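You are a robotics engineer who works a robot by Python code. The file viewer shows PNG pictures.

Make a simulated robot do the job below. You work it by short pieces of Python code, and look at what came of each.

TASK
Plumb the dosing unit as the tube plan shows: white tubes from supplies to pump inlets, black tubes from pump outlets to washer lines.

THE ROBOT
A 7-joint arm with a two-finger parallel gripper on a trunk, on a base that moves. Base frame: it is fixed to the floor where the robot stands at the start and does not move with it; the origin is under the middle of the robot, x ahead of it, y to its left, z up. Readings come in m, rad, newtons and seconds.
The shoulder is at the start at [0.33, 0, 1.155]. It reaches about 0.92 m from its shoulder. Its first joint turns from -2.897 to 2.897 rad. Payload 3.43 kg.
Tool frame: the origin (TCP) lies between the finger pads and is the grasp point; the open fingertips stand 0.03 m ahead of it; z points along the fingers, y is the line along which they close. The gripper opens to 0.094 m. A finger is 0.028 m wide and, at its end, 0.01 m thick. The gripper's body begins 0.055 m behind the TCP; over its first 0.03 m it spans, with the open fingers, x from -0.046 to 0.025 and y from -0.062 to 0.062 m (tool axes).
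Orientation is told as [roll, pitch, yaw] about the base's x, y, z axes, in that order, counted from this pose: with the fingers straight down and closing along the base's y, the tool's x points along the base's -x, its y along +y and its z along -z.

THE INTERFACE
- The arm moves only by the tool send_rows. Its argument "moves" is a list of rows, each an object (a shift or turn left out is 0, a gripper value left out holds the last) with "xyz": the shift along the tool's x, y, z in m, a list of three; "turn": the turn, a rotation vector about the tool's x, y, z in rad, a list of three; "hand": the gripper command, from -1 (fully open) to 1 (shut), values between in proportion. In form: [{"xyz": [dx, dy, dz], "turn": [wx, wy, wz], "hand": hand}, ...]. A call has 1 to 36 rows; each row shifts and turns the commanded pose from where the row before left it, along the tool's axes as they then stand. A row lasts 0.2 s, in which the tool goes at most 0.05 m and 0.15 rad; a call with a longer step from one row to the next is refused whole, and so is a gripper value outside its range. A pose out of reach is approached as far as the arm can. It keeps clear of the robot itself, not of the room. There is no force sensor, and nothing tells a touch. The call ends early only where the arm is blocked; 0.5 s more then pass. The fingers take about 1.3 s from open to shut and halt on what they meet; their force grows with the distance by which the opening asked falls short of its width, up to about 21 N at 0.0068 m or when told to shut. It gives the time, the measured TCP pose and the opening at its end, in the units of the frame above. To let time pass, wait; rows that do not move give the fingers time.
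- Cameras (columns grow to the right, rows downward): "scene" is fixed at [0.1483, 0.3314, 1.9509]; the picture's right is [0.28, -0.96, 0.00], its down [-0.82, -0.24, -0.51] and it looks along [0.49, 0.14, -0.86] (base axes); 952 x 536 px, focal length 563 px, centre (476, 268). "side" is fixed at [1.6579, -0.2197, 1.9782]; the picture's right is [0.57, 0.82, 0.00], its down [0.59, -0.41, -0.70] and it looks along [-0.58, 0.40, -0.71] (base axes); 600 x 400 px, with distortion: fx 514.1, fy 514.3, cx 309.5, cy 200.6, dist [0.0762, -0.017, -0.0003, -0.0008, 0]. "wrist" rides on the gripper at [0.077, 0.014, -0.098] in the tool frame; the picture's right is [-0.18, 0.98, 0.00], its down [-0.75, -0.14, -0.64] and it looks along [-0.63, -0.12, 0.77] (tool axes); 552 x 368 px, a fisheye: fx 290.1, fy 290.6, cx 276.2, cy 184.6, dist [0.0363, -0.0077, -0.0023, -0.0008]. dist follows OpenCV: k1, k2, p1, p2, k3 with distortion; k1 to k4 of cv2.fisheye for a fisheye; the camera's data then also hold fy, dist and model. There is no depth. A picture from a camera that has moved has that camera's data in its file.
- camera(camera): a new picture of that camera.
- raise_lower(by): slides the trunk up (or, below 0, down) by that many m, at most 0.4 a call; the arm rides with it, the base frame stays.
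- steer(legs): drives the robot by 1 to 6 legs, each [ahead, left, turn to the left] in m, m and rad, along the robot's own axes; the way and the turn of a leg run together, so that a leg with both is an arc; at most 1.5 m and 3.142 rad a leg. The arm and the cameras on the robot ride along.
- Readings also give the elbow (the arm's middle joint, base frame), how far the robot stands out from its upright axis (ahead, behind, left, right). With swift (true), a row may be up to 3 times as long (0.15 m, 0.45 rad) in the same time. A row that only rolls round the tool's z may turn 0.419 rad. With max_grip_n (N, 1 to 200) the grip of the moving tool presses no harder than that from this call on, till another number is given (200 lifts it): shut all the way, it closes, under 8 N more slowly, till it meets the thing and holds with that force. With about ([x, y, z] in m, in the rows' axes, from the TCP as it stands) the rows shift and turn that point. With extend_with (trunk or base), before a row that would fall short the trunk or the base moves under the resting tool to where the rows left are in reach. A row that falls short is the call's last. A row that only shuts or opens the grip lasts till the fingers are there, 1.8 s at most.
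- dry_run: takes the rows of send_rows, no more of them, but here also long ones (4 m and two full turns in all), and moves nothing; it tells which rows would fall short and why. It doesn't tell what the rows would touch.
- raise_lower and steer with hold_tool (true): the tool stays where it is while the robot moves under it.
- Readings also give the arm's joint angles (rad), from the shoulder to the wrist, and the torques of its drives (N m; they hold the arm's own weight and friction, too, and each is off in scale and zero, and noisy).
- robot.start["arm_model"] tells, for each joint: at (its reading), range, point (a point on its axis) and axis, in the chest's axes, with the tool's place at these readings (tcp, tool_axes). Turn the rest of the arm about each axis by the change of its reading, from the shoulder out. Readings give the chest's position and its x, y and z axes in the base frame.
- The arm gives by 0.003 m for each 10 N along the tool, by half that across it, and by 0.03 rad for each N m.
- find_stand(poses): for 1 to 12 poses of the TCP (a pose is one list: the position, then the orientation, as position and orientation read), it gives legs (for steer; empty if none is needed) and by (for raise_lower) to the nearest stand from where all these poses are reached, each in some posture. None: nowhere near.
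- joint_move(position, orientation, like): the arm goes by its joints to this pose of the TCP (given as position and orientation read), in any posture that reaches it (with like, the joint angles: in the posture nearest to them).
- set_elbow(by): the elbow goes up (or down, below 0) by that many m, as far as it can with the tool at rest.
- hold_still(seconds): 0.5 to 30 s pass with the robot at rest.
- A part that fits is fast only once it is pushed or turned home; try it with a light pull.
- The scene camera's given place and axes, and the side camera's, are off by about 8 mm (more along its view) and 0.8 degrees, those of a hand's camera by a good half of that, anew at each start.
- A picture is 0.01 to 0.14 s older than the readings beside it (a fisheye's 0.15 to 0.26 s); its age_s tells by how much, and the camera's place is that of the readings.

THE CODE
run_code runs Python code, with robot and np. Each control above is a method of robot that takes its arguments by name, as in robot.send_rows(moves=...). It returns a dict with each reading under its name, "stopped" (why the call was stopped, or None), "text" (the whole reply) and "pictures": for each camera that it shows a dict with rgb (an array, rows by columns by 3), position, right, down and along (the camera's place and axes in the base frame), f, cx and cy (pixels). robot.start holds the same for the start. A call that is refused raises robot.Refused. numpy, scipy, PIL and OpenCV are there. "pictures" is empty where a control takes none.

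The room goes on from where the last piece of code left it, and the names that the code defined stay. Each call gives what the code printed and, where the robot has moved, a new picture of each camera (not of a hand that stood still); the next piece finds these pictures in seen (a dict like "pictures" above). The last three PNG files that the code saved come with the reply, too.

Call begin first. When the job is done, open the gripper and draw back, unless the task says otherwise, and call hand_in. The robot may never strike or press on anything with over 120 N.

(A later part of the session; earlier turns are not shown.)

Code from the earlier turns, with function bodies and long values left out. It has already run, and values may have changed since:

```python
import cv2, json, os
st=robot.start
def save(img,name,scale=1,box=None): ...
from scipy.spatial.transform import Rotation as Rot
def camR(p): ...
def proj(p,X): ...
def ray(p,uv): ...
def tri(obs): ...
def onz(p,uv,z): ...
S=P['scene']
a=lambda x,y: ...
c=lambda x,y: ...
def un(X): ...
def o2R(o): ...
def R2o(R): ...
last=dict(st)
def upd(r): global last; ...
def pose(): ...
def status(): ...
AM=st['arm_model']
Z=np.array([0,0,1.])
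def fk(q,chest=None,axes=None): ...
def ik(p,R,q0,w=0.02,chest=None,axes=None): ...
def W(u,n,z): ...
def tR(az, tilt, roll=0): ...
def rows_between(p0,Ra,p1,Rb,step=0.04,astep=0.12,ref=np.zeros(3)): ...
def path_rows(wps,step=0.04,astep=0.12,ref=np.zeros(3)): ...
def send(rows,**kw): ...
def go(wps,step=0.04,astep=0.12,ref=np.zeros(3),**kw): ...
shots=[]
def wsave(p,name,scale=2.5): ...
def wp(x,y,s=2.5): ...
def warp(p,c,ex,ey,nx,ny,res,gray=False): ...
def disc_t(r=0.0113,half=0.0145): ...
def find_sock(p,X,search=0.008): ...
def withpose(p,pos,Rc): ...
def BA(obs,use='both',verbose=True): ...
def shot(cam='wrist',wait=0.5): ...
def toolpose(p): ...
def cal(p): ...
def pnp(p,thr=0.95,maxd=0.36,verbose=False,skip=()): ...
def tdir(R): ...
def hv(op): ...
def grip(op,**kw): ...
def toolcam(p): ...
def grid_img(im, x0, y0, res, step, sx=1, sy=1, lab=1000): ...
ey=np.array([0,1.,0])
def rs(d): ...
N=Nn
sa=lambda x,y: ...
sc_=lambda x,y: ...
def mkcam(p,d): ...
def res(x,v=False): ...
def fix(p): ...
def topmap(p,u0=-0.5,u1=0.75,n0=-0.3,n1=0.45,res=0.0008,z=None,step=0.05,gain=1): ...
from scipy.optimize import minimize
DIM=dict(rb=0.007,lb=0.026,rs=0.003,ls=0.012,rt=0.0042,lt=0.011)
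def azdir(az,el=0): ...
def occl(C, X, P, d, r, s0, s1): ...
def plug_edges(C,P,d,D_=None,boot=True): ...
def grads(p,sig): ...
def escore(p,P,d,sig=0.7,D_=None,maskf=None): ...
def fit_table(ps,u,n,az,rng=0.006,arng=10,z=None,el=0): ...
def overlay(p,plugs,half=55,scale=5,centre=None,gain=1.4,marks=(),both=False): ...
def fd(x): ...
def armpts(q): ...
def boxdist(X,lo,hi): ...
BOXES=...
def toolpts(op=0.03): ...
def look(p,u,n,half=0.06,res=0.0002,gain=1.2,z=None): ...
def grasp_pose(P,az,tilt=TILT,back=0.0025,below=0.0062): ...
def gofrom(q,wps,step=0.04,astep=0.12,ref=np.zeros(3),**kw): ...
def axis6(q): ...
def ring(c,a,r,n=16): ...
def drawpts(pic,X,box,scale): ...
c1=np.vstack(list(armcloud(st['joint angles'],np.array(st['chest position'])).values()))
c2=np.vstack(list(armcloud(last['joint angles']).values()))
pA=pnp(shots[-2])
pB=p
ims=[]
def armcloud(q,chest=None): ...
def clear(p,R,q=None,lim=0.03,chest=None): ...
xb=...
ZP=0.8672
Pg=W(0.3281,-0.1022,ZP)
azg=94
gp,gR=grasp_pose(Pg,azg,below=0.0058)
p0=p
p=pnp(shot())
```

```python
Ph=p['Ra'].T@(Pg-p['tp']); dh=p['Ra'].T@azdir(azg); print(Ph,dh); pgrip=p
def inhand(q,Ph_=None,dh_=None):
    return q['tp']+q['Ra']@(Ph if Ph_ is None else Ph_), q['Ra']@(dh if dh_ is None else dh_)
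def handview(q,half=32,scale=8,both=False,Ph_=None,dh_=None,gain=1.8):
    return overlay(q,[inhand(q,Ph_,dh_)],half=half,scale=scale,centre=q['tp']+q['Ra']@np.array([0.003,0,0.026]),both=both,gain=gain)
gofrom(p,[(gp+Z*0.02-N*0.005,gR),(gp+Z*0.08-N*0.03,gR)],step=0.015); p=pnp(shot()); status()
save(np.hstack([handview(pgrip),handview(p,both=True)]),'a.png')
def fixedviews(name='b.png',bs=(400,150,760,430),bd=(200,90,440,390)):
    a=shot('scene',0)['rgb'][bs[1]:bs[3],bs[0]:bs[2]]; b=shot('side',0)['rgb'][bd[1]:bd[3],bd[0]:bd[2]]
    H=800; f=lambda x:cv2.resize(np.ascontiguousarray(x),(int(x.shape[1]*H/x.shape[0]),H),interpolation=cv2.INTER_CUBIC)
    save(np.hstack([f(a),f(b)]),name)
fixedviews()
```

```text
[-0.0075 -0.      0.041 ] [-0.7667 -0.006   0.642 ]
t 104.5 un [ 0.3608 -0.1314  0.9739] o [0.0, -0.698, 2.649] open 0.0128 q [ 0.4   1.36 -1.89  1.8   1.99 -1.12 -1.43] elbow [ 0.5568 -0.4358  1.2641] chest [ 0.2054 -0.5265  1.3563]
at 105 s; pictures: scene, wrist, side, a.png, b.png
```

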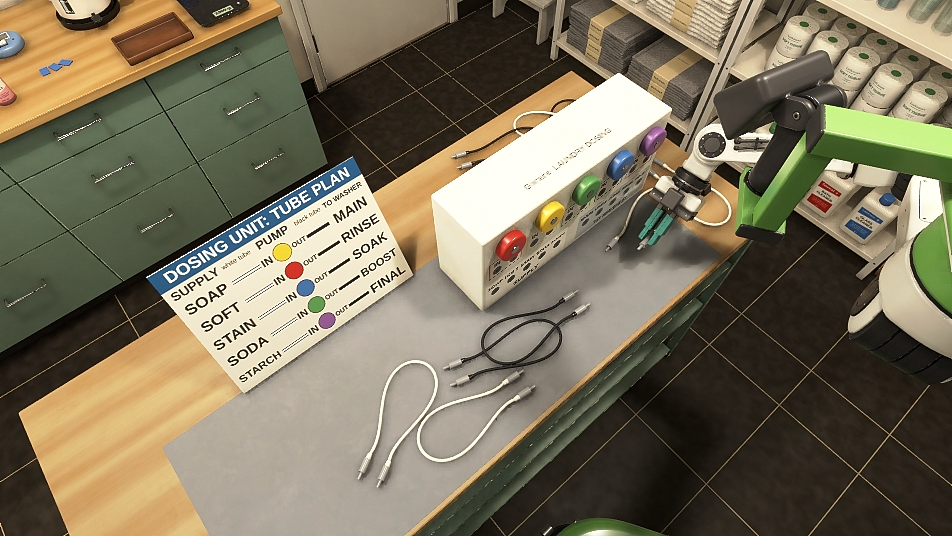

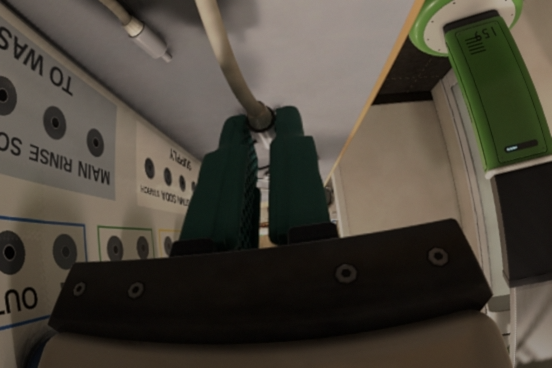

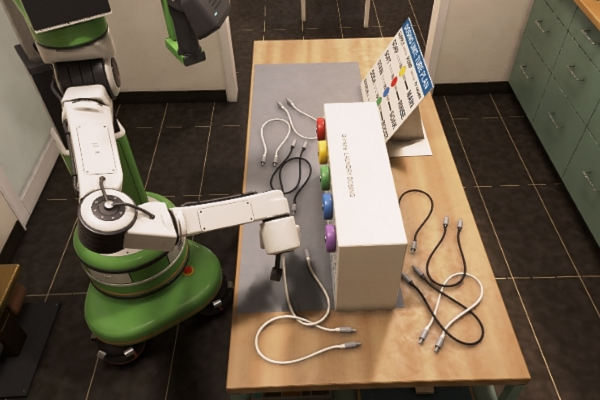

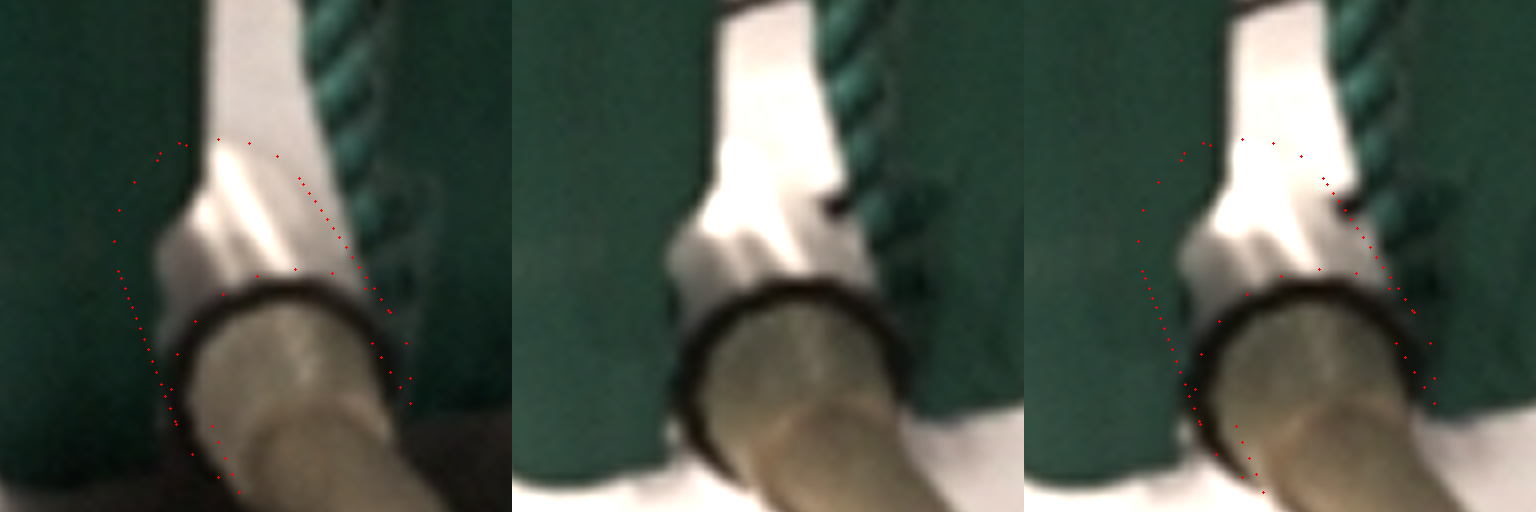

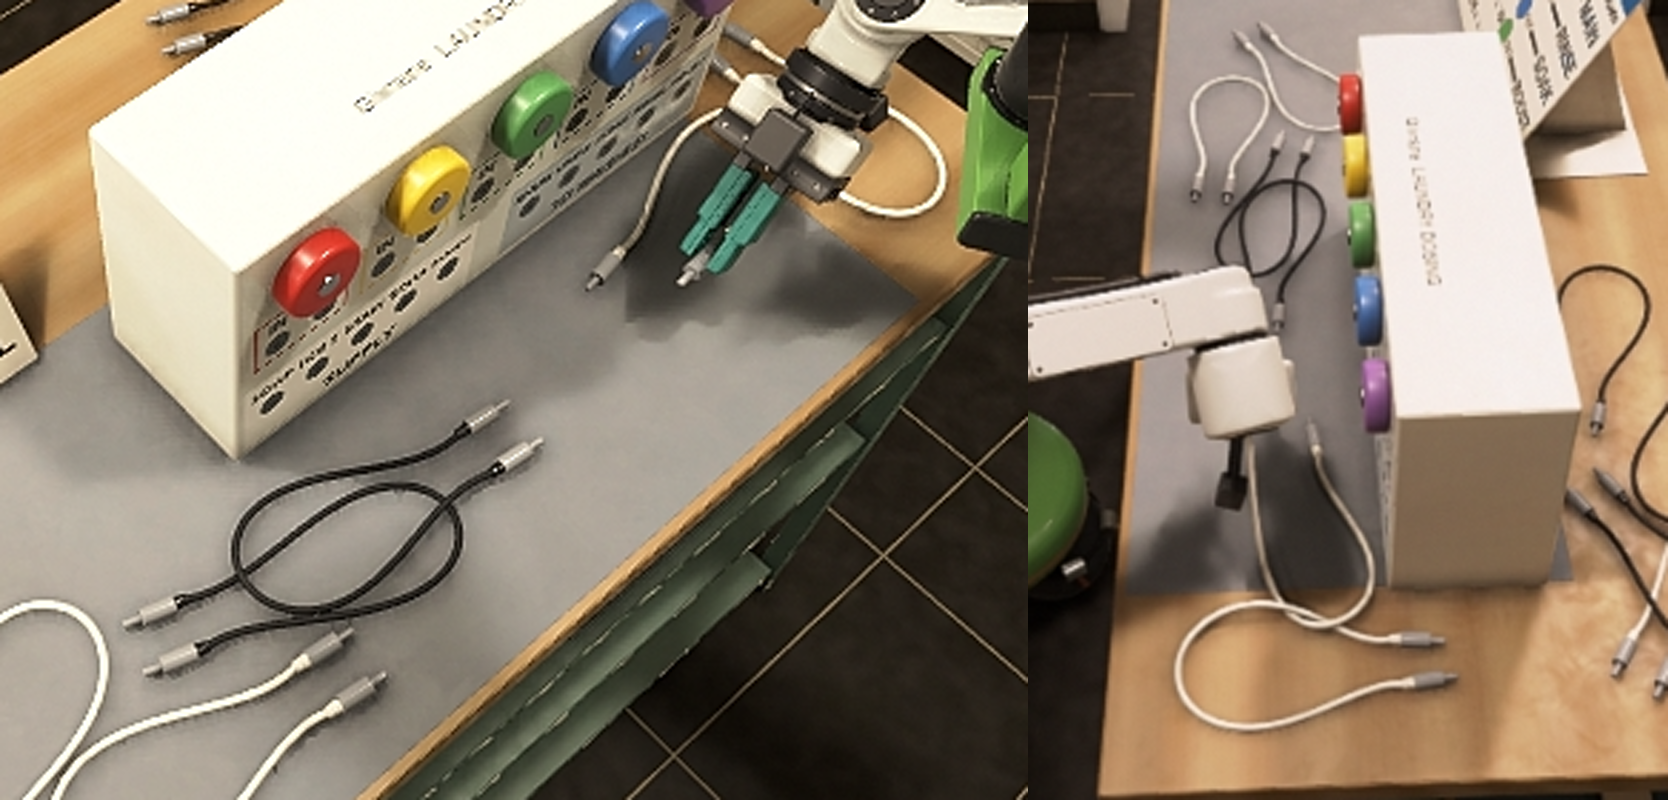

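```python
def plug_pose(Pw,az=0,el=0,Ph_=None,dh_=None):
    # tool pose that puts the held plug's shoulder at Pw, pointing along az
    Ph_=Ph if Ph_ is None else Ph_; dh_=dh if dh_ is None else dh_
    d=azdir(az,el); yw=np.cross(Z,d); yw/=np.linalg.norm(yw)
    yh=ey-dh_*(ey@dh_); yh/=np.linalg.norm(yh)
    R=np.stack([d,yw,np.cross(d,yw)],1)@np.stack([dh_,yh,np.cross(dh_,yh)],1).T
    return Pw-R@Ph_,R
dh=np.array([dh[0],0,dh[2]]); dh/=np.linalg.norm(dh); Ph[1]=0.0004
go([plug_pose(W(0.24,-0.10,0.95),60)],step=0.02,astep=0.08,ref=Ph); status(); fixedviews('a.png')
go([plug_pose(W(0.2115,-0.04,0.925),0)],step=0.02,astep=0.08,ref=Ph); p=pnp(shot(),verbose=True); status(); fixedviews('b.png')
save(handview(p,both=True,gain=1.3),'c.png')
```

```text
t 106.6 un [ 0.2678 -0.1142  0.9773] o [-0.001, -0.699, 2.056] open 0.0128 q [ 0.44  1.35 -2.11  2.2   1.25 -0.6  -0.28] elbow [ 0.5598 -0.451   1.2532] chest [ 0.2073 -0.5255  1.3526]
pnp ['L1', 'L2', 'L3', 'L4', 'L6', 'L7', 'L8', 'L9', 'L10', 'U1'] [-0.0005 -0.0005  0.0007 -0.0001  0.0001 -0.0006] rms 0.037421599438300285
t 110.5 un [ 0.2127 -0.073   0.95  ] o [0.002, -0.696, 1.005] open 0.0128 q [ 0.52  0.55 -2.1   2.15  0.   -1.32  0.77] elbow [ 0.3787 -0.4869  1.0296] chest [ 0.2057 -0.5262  1.355 ]
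at 110 s; pictures: scene, wrist, side, a.png, b.png, c.png
```

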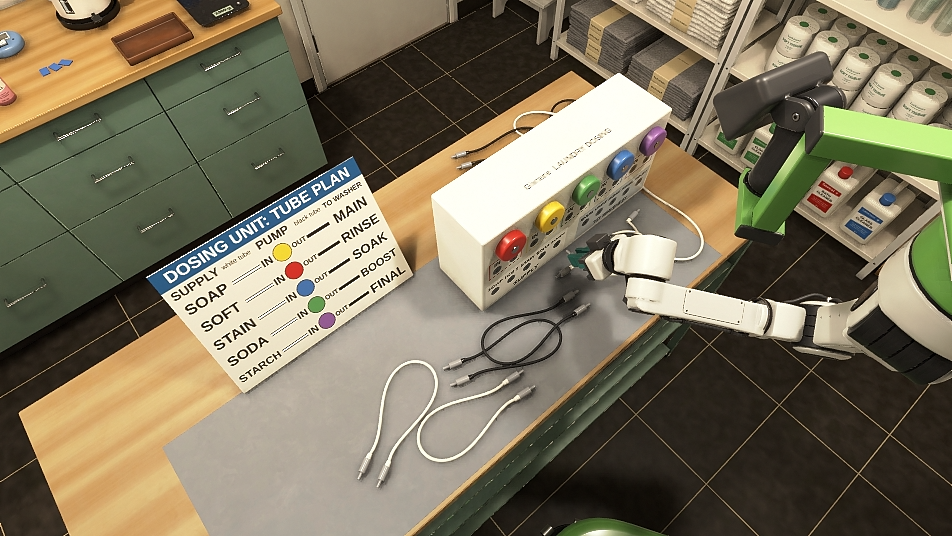

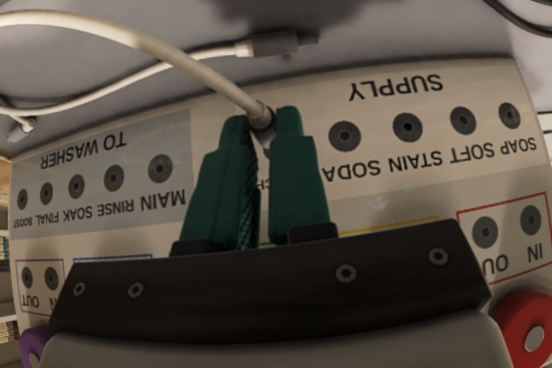

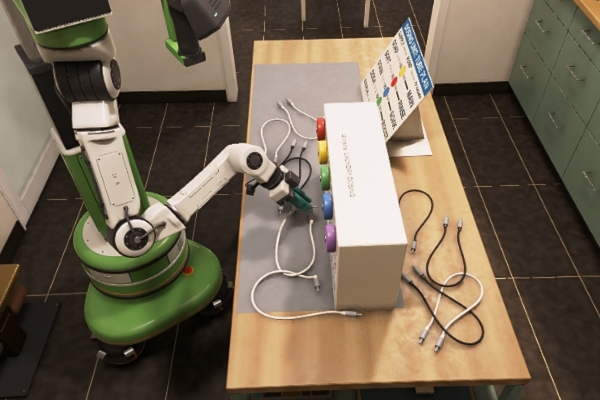

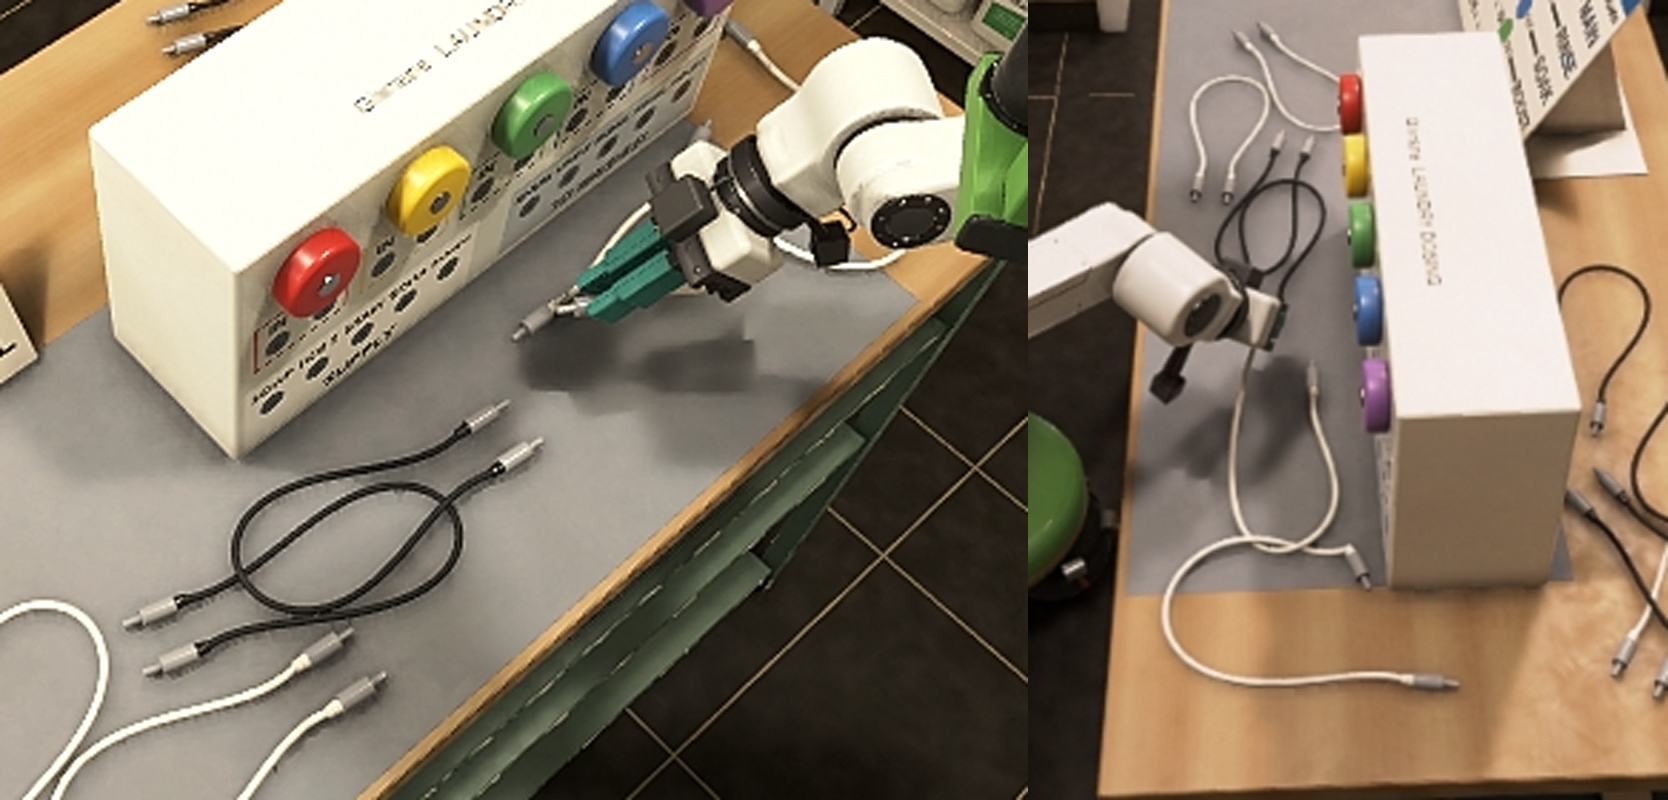

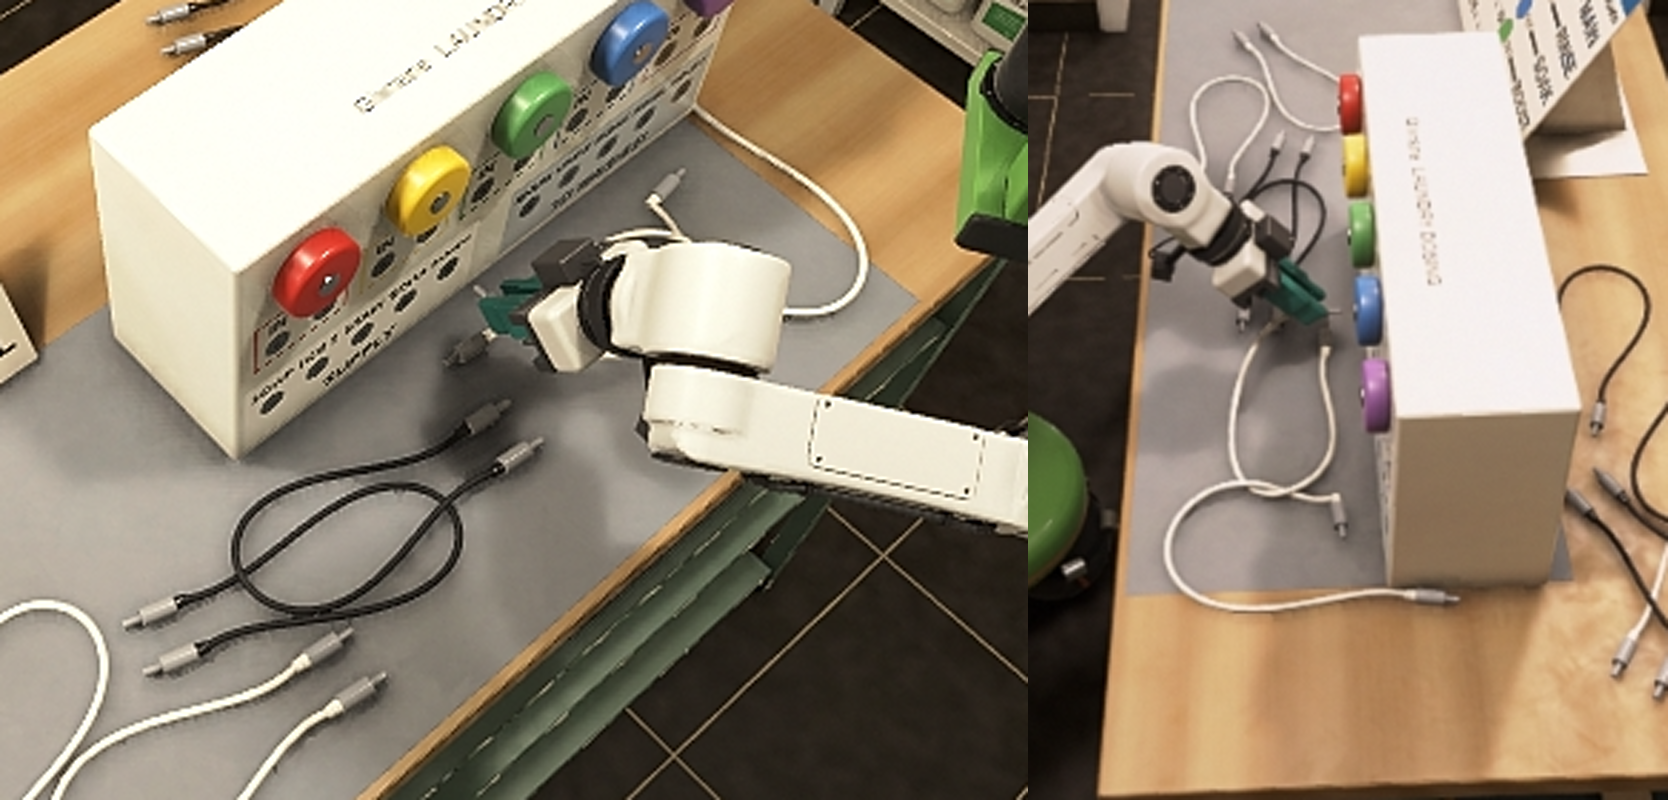

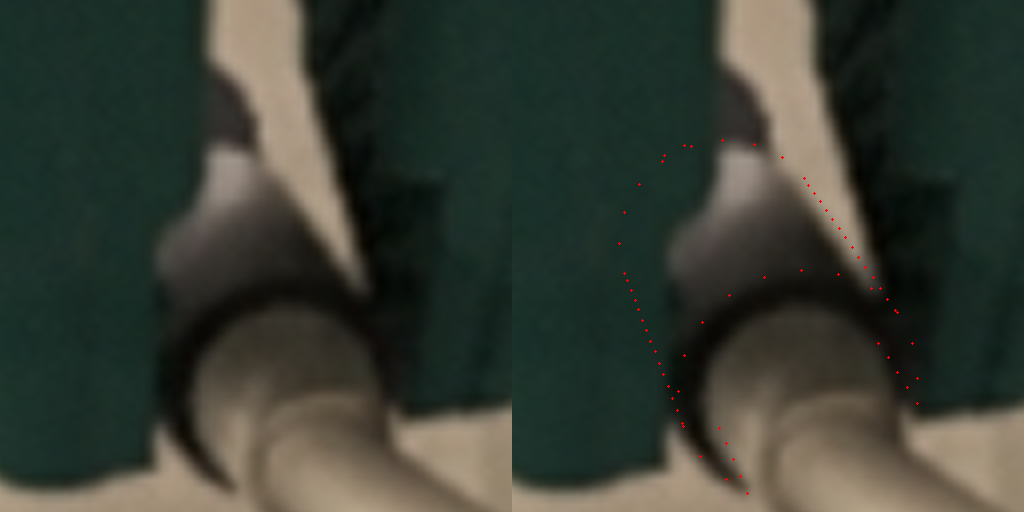

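```python
go([plug_pose(W(0.24,-0.10,0.95),10),plug_pose(W(0.33,-0.10,1.06),20)],step=0.02,astep=0.08,ref=Ph); status(); fixedviews('a.png')
go([plug_pose(W(0.37,-0.09,1.14),20)],step=0.012,astep=0.08,ref=Ph); upd(robot.hold_still(seconds=1)); status(); fixedviews('b.png')
```

```text
pose error [-0.0021  0.      0.0016] 0.007
t 113.3 un [ 0.3392 -0.1299  1.0882] o [-0.008, -0.694, 1.364] open 0.0128 q [ 0.75  1.13 -1.88  2.5   0.78 -1.11  0.45] elbow [ 0.5348 -0.5508  1.1872] chest [ 0.2054 -0.5255  1.3551]
t 117.0 un [ 0.3812 -0.1205  1.1666] o [0.008, -0.701, 1.354] open 0.0128 q [ 0.74  1.31 -1.62  2.48  1.11 -1.09  0.41] elbow [ 0.5654 -0.5539  1.2573] chest [ 0.2054 -0.5255  1.3556]
at 117 s; pictures: scene, wrist, side, a.png, b.png
```

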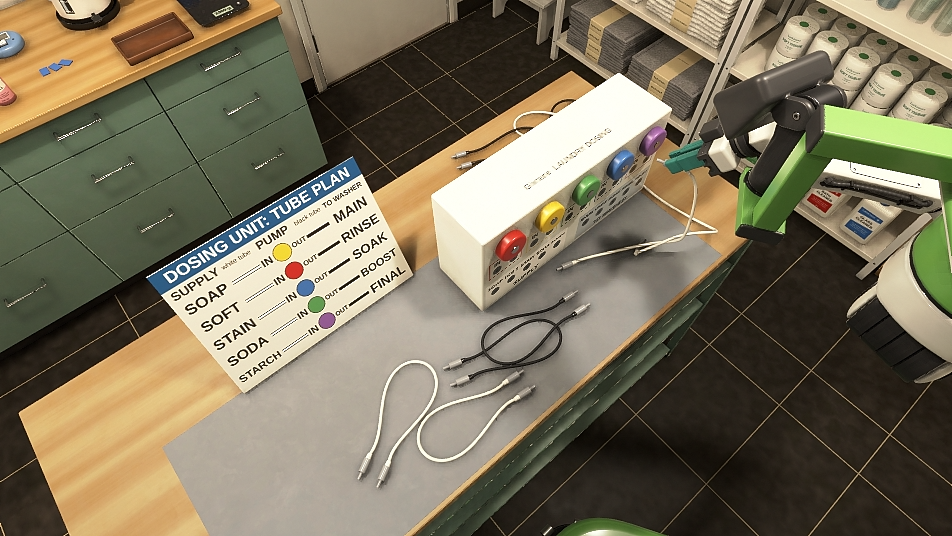

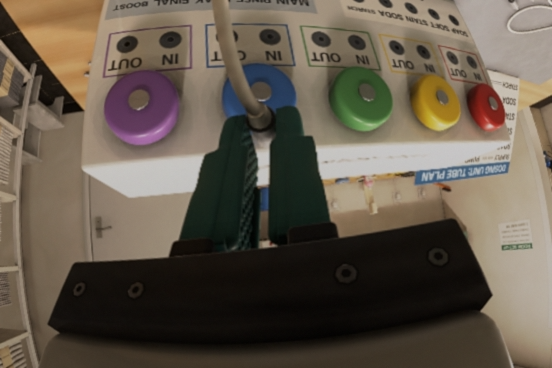

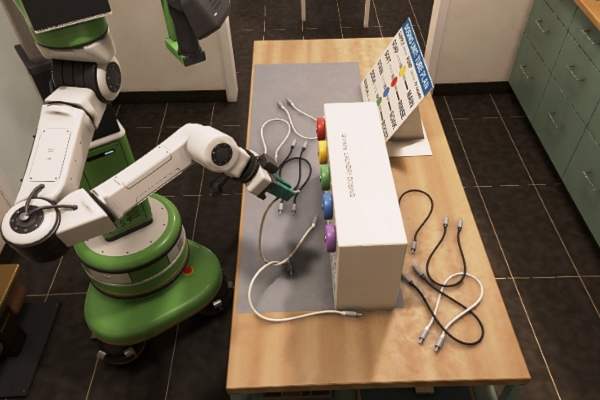

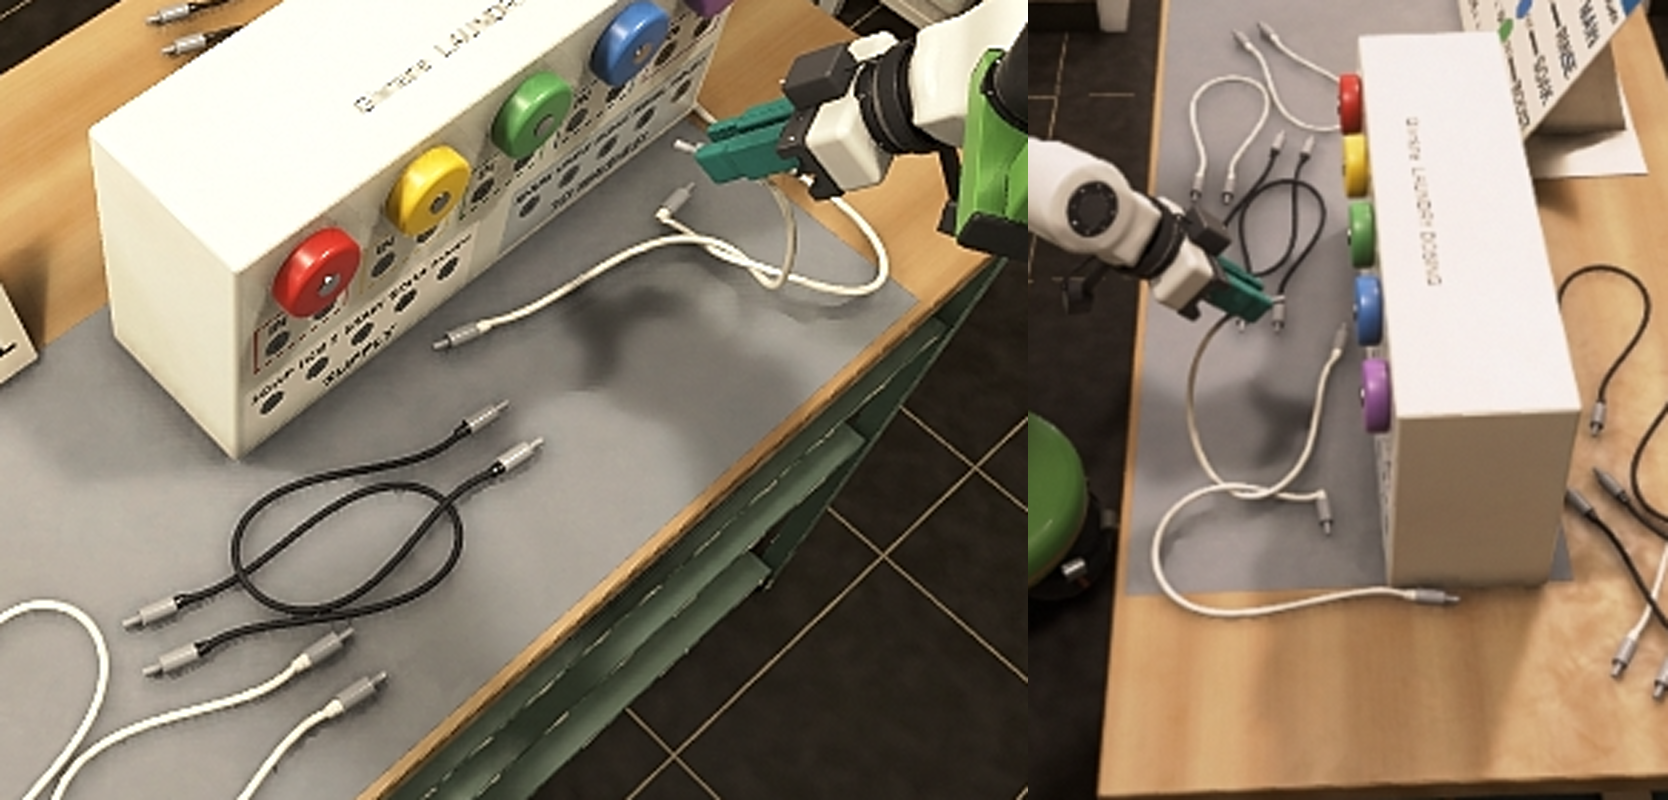

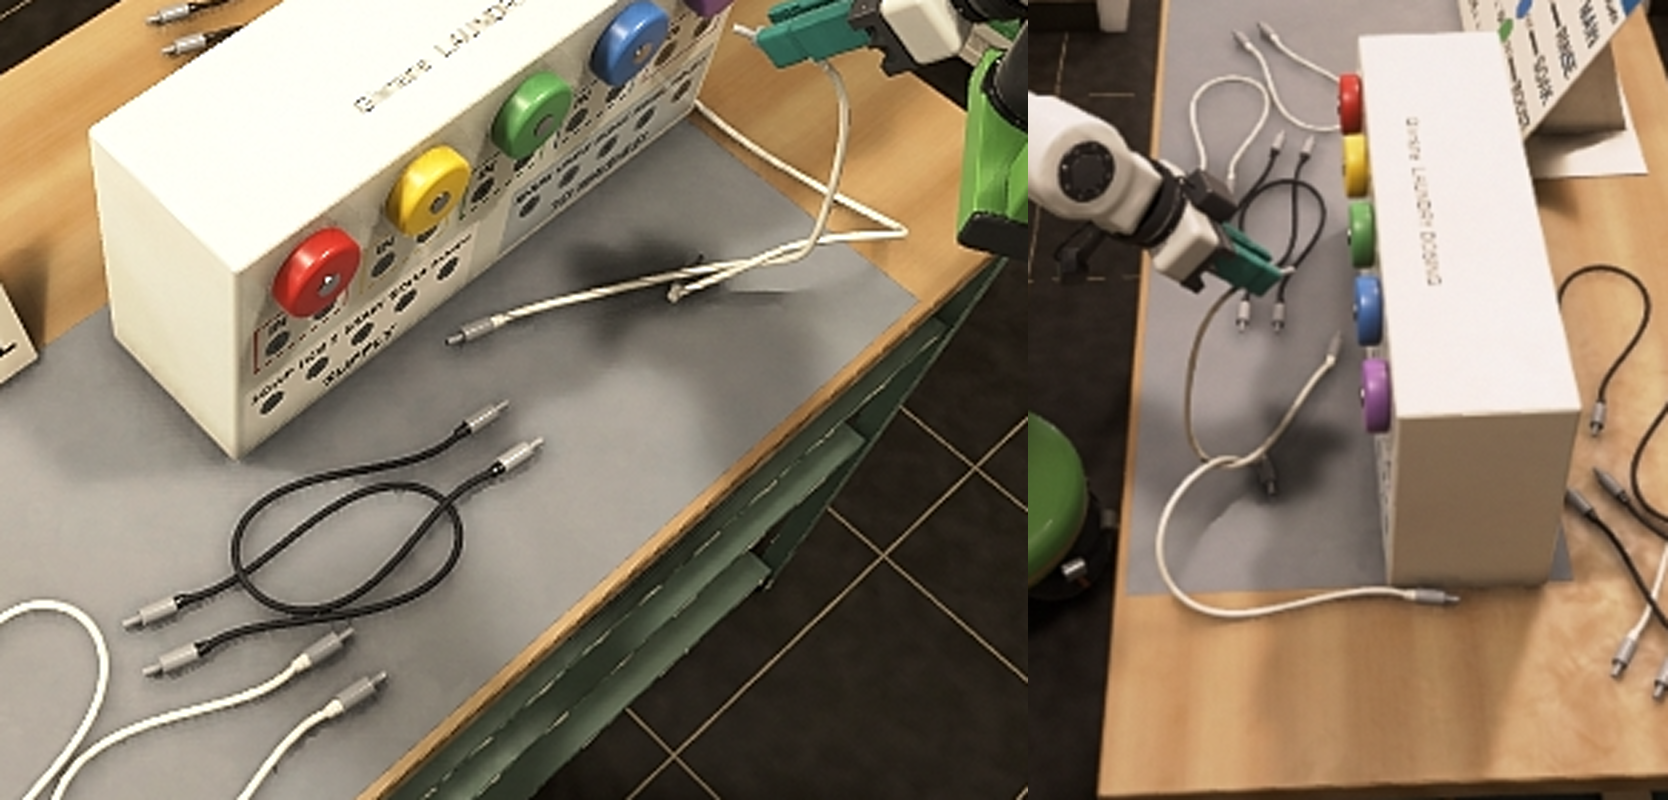

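```python
go([plug_pose(W(0.34,-0.075,1.23),20)],step=0.01,astep=0.08,ref=Ph); upd(robot.hold_still(seconds=1)); status(); fixedviews('a.png',bs=(400,80,760,400))
```

```text
t 120.6 un [ 0.3523 -0.1046  1.2562] o [0.0, -0.693, 1.358] open 0.0128 q [ 0.61  1.47 -1.4   2.49  1.29 -1.16  0.56] elbow [ 0.5762 -0.5084  1.3317] chest [ 0.2057 -0.526   1.3604]
at 121 s; pictures: scene, wrist, side, a.png
```

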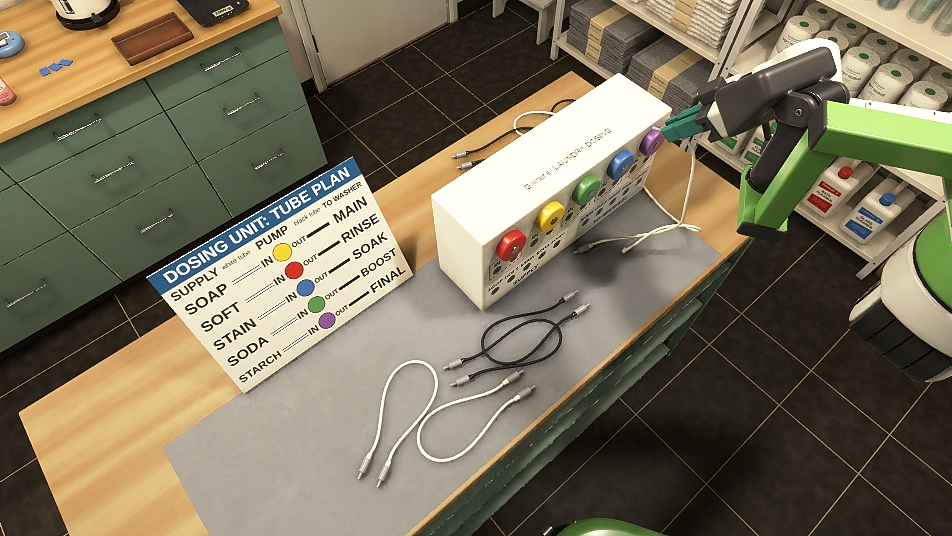

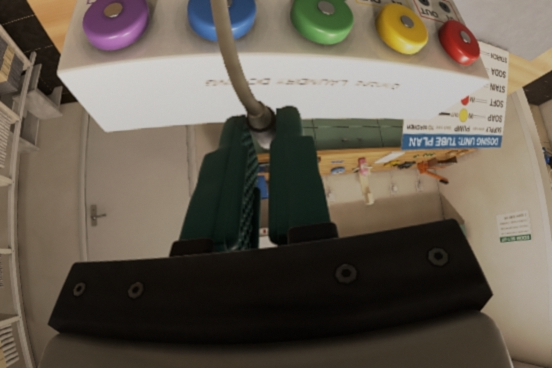

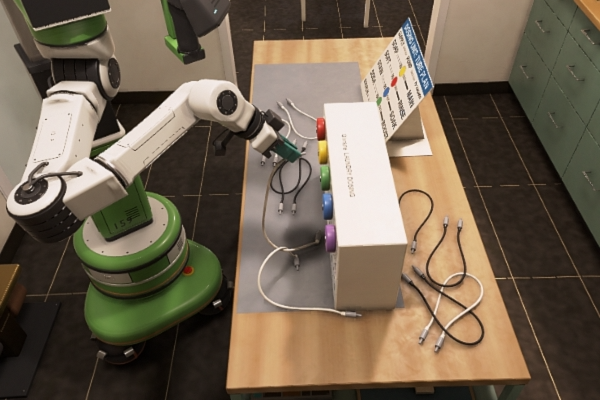

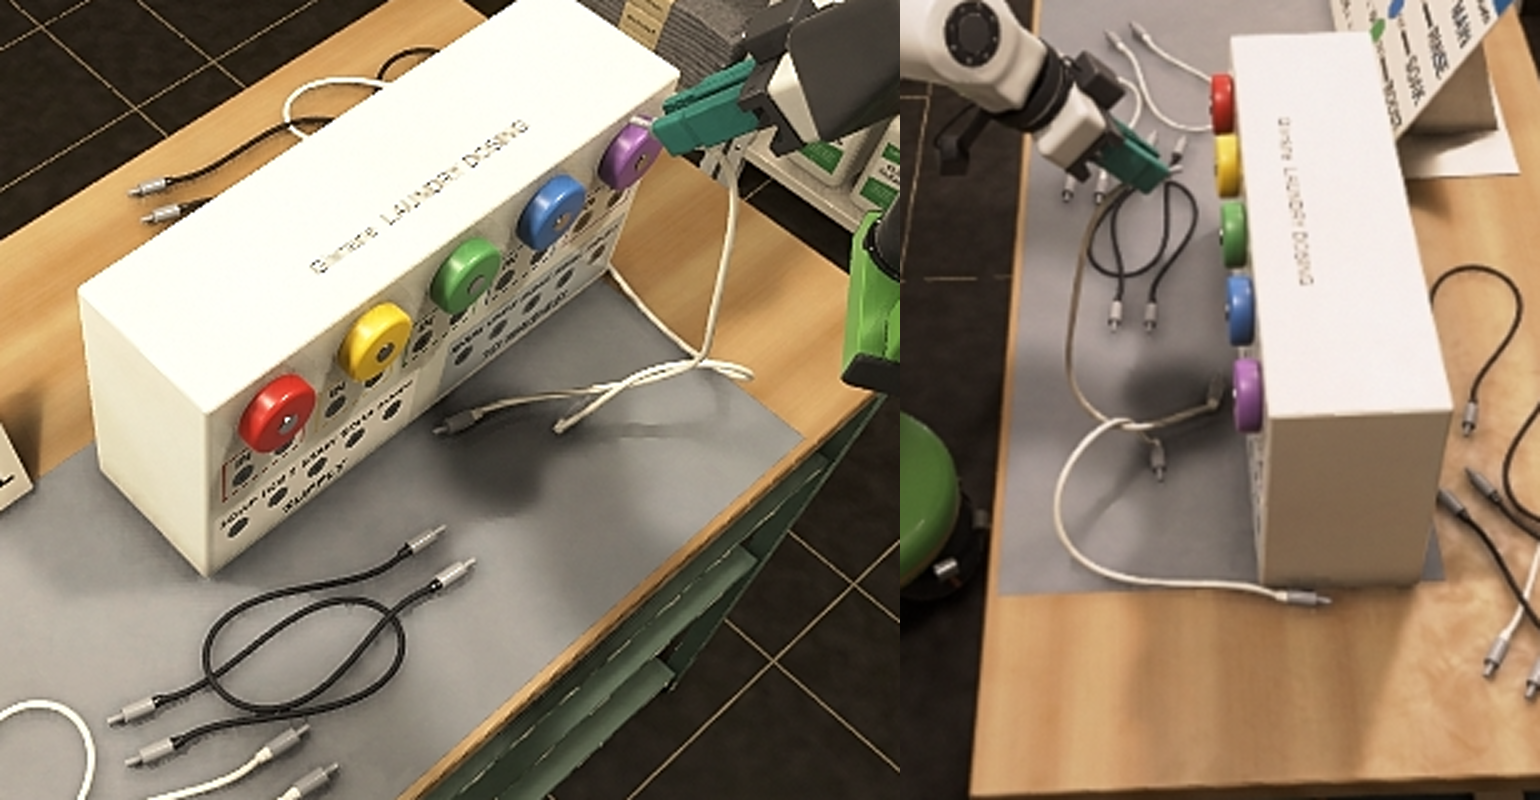

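```python
go([plug_pose(W(0.31,-0.07,1.30),20,25)],step=0.008,astep=0.04,ref=Ph); upd(robot.hold_still(seconds=1)); status(); fixedviews('a.png',bs=(400,80,760,400))
```

```text
t 124.7 un [ 0.3232 -0.1069  1.3097] o [-0.012, -1.135, 1.367] open 0.0128 q [ 0.78  1.81 -1.74  2.56  0.41 -0.41  1.29] elbow [ 0.5678 -0.5673  1.4333] chest [ 0.2056 -0.5262  1.3541]
at 125 s; pictures: scene, wrist, side, a.png
```

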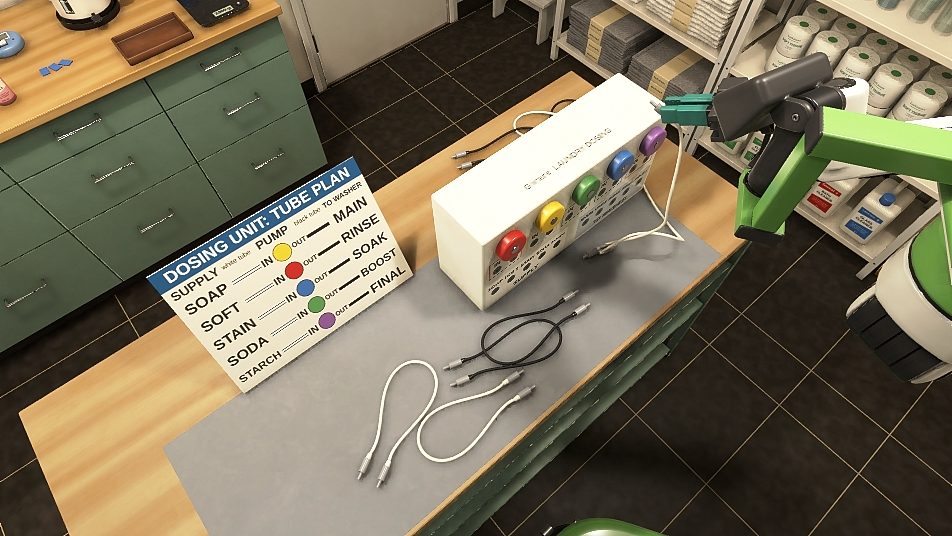

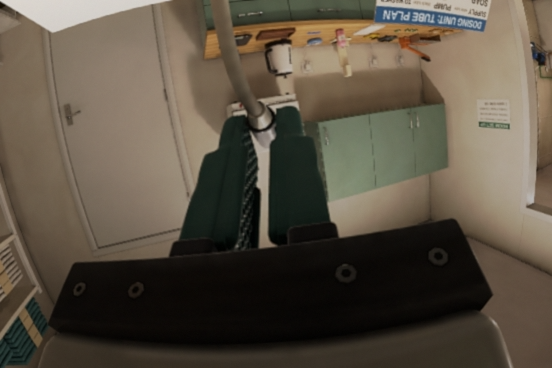

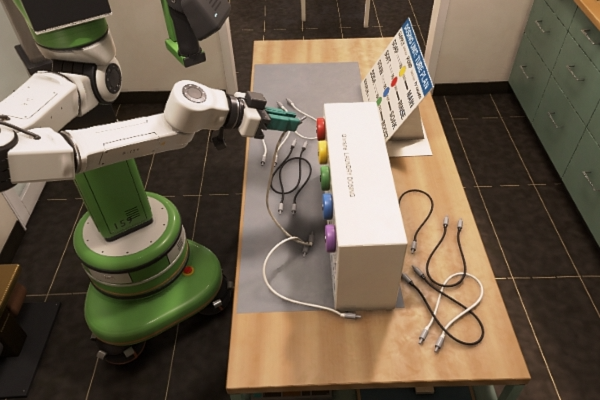

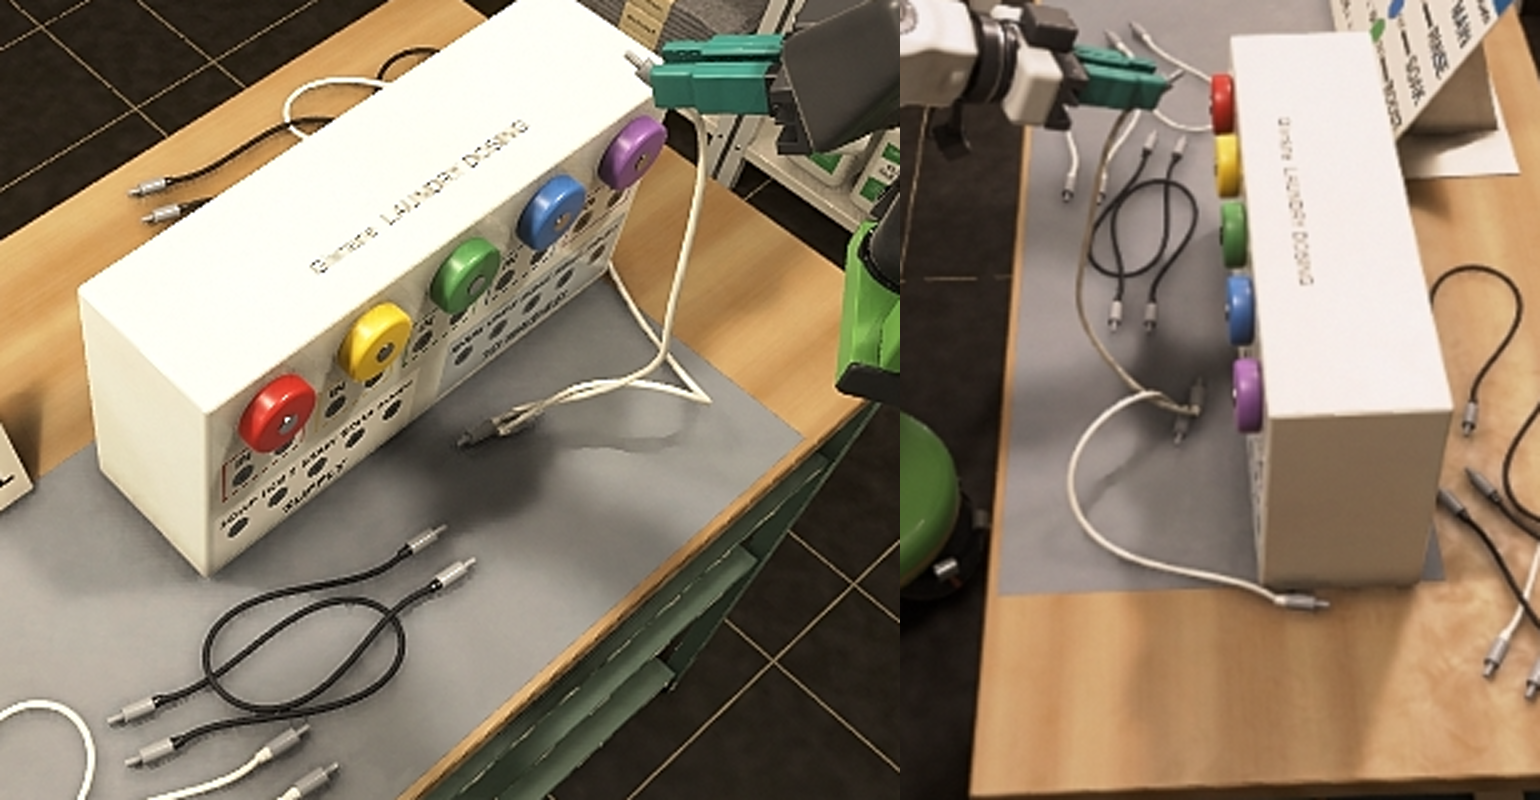

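```python
def dry(wps,ref=np.zeros(3)):
    p,R=pose(); rows=[]
    for p1,R1 in wps: rows+=rows_between(p,R,np.array(p1),R1,0.1,0.3,ref); p,R=np.array(p1),R1
    return robot.dry_run(moves=rows[:36])['text']
w=[plug_pose(W(0.31,-0.06,1.37),15,5)]; print(dry(w,Ph))
go(w,step=0.008,astep=0.03,ref=Ph); upd(robot.hold_still(seconds=1)); status(); fixedviews('a.png',bs=(400,40,760,400))
```

```text
would fall short: row 1, 2 (row 1: the arm would meet the robot's body; short by 0.011 m and 0.052 rad; another posture of the arm reaches the last pose; with extend_with the robot looks for a place from which the rows are in reach)
  pose error [ 0.0022 -0.0111 -0.0539] 0.233
t 127.2 un [ 0.3213 -0.104   1.3397] o [0.002, -1.012, 1.325] open 0.0128 q [ 0.78  2.09 -1.65  2.54  0.64 -0.32  1.35] elbow [ 0.5296 -0.565   1.5339] chest [ 0.2056 -0.5262  1.3541]
at 127 s; pictures: scene, wrist, side, a.png
```

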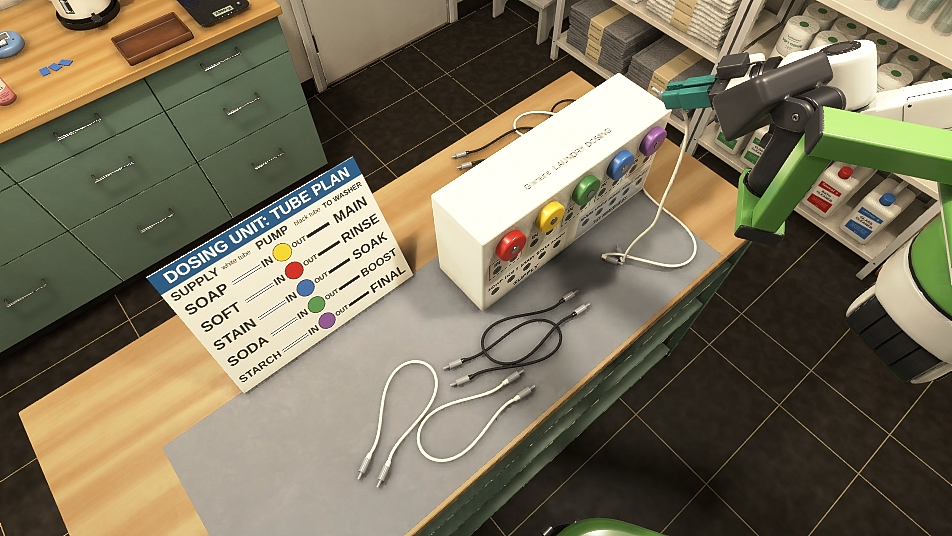

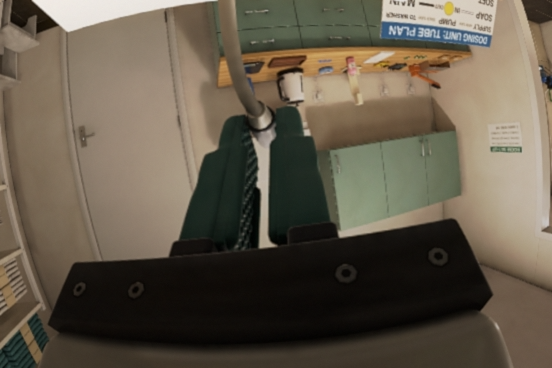

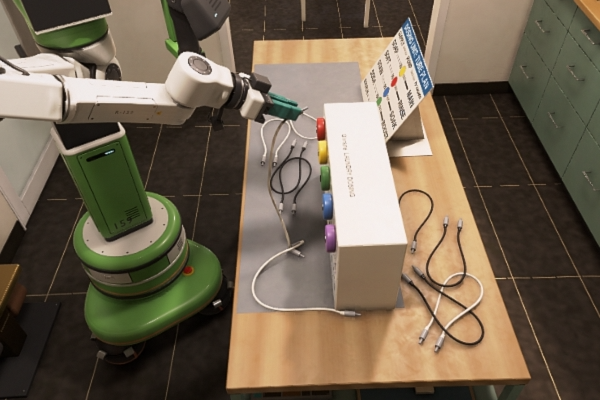

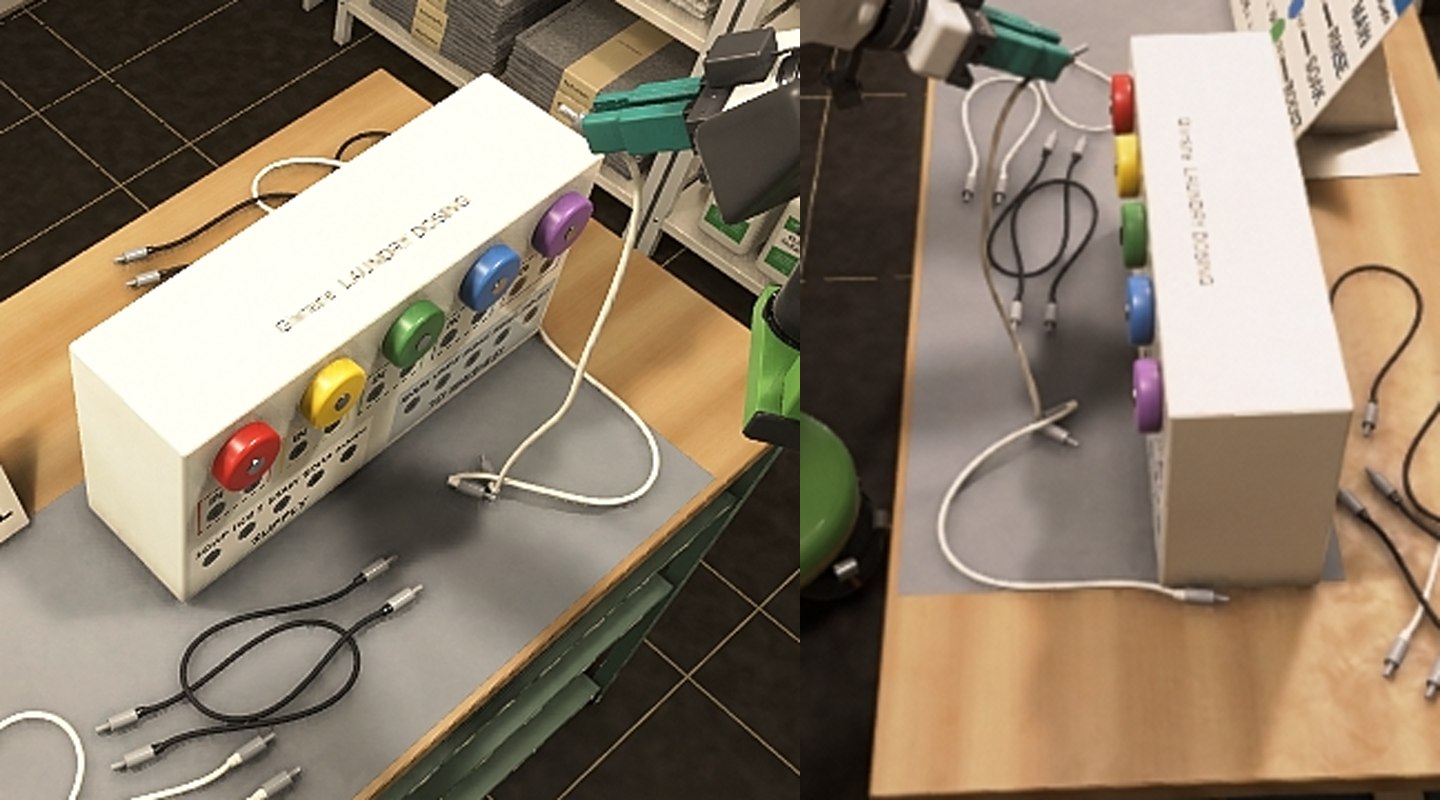

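```python
print(last['trunk travel left (down, up)'])
upd(robot.raise_lower(by=0.055)); upd(robot.hold_still(seconds=1)); status(); fixedviews('a.png',bs=(520,150,760,330),bd=(230,190,380,330))
```

```text
[-0.55, 0.06]
t 129.7 un [ 0.3209 -0.1034  1.3969] o [0.002, -1.011, 1.326] open 0.0128 q [ 0.78  2.1  -1.66  2.54  0.61 -0.3   1.38] elbow [ 0.5288 -0.5568  1.5942] chest [ 0.2066 -0.5263  1.4098]
at 130 s; pictures: scene, wrist, side, a.png
```

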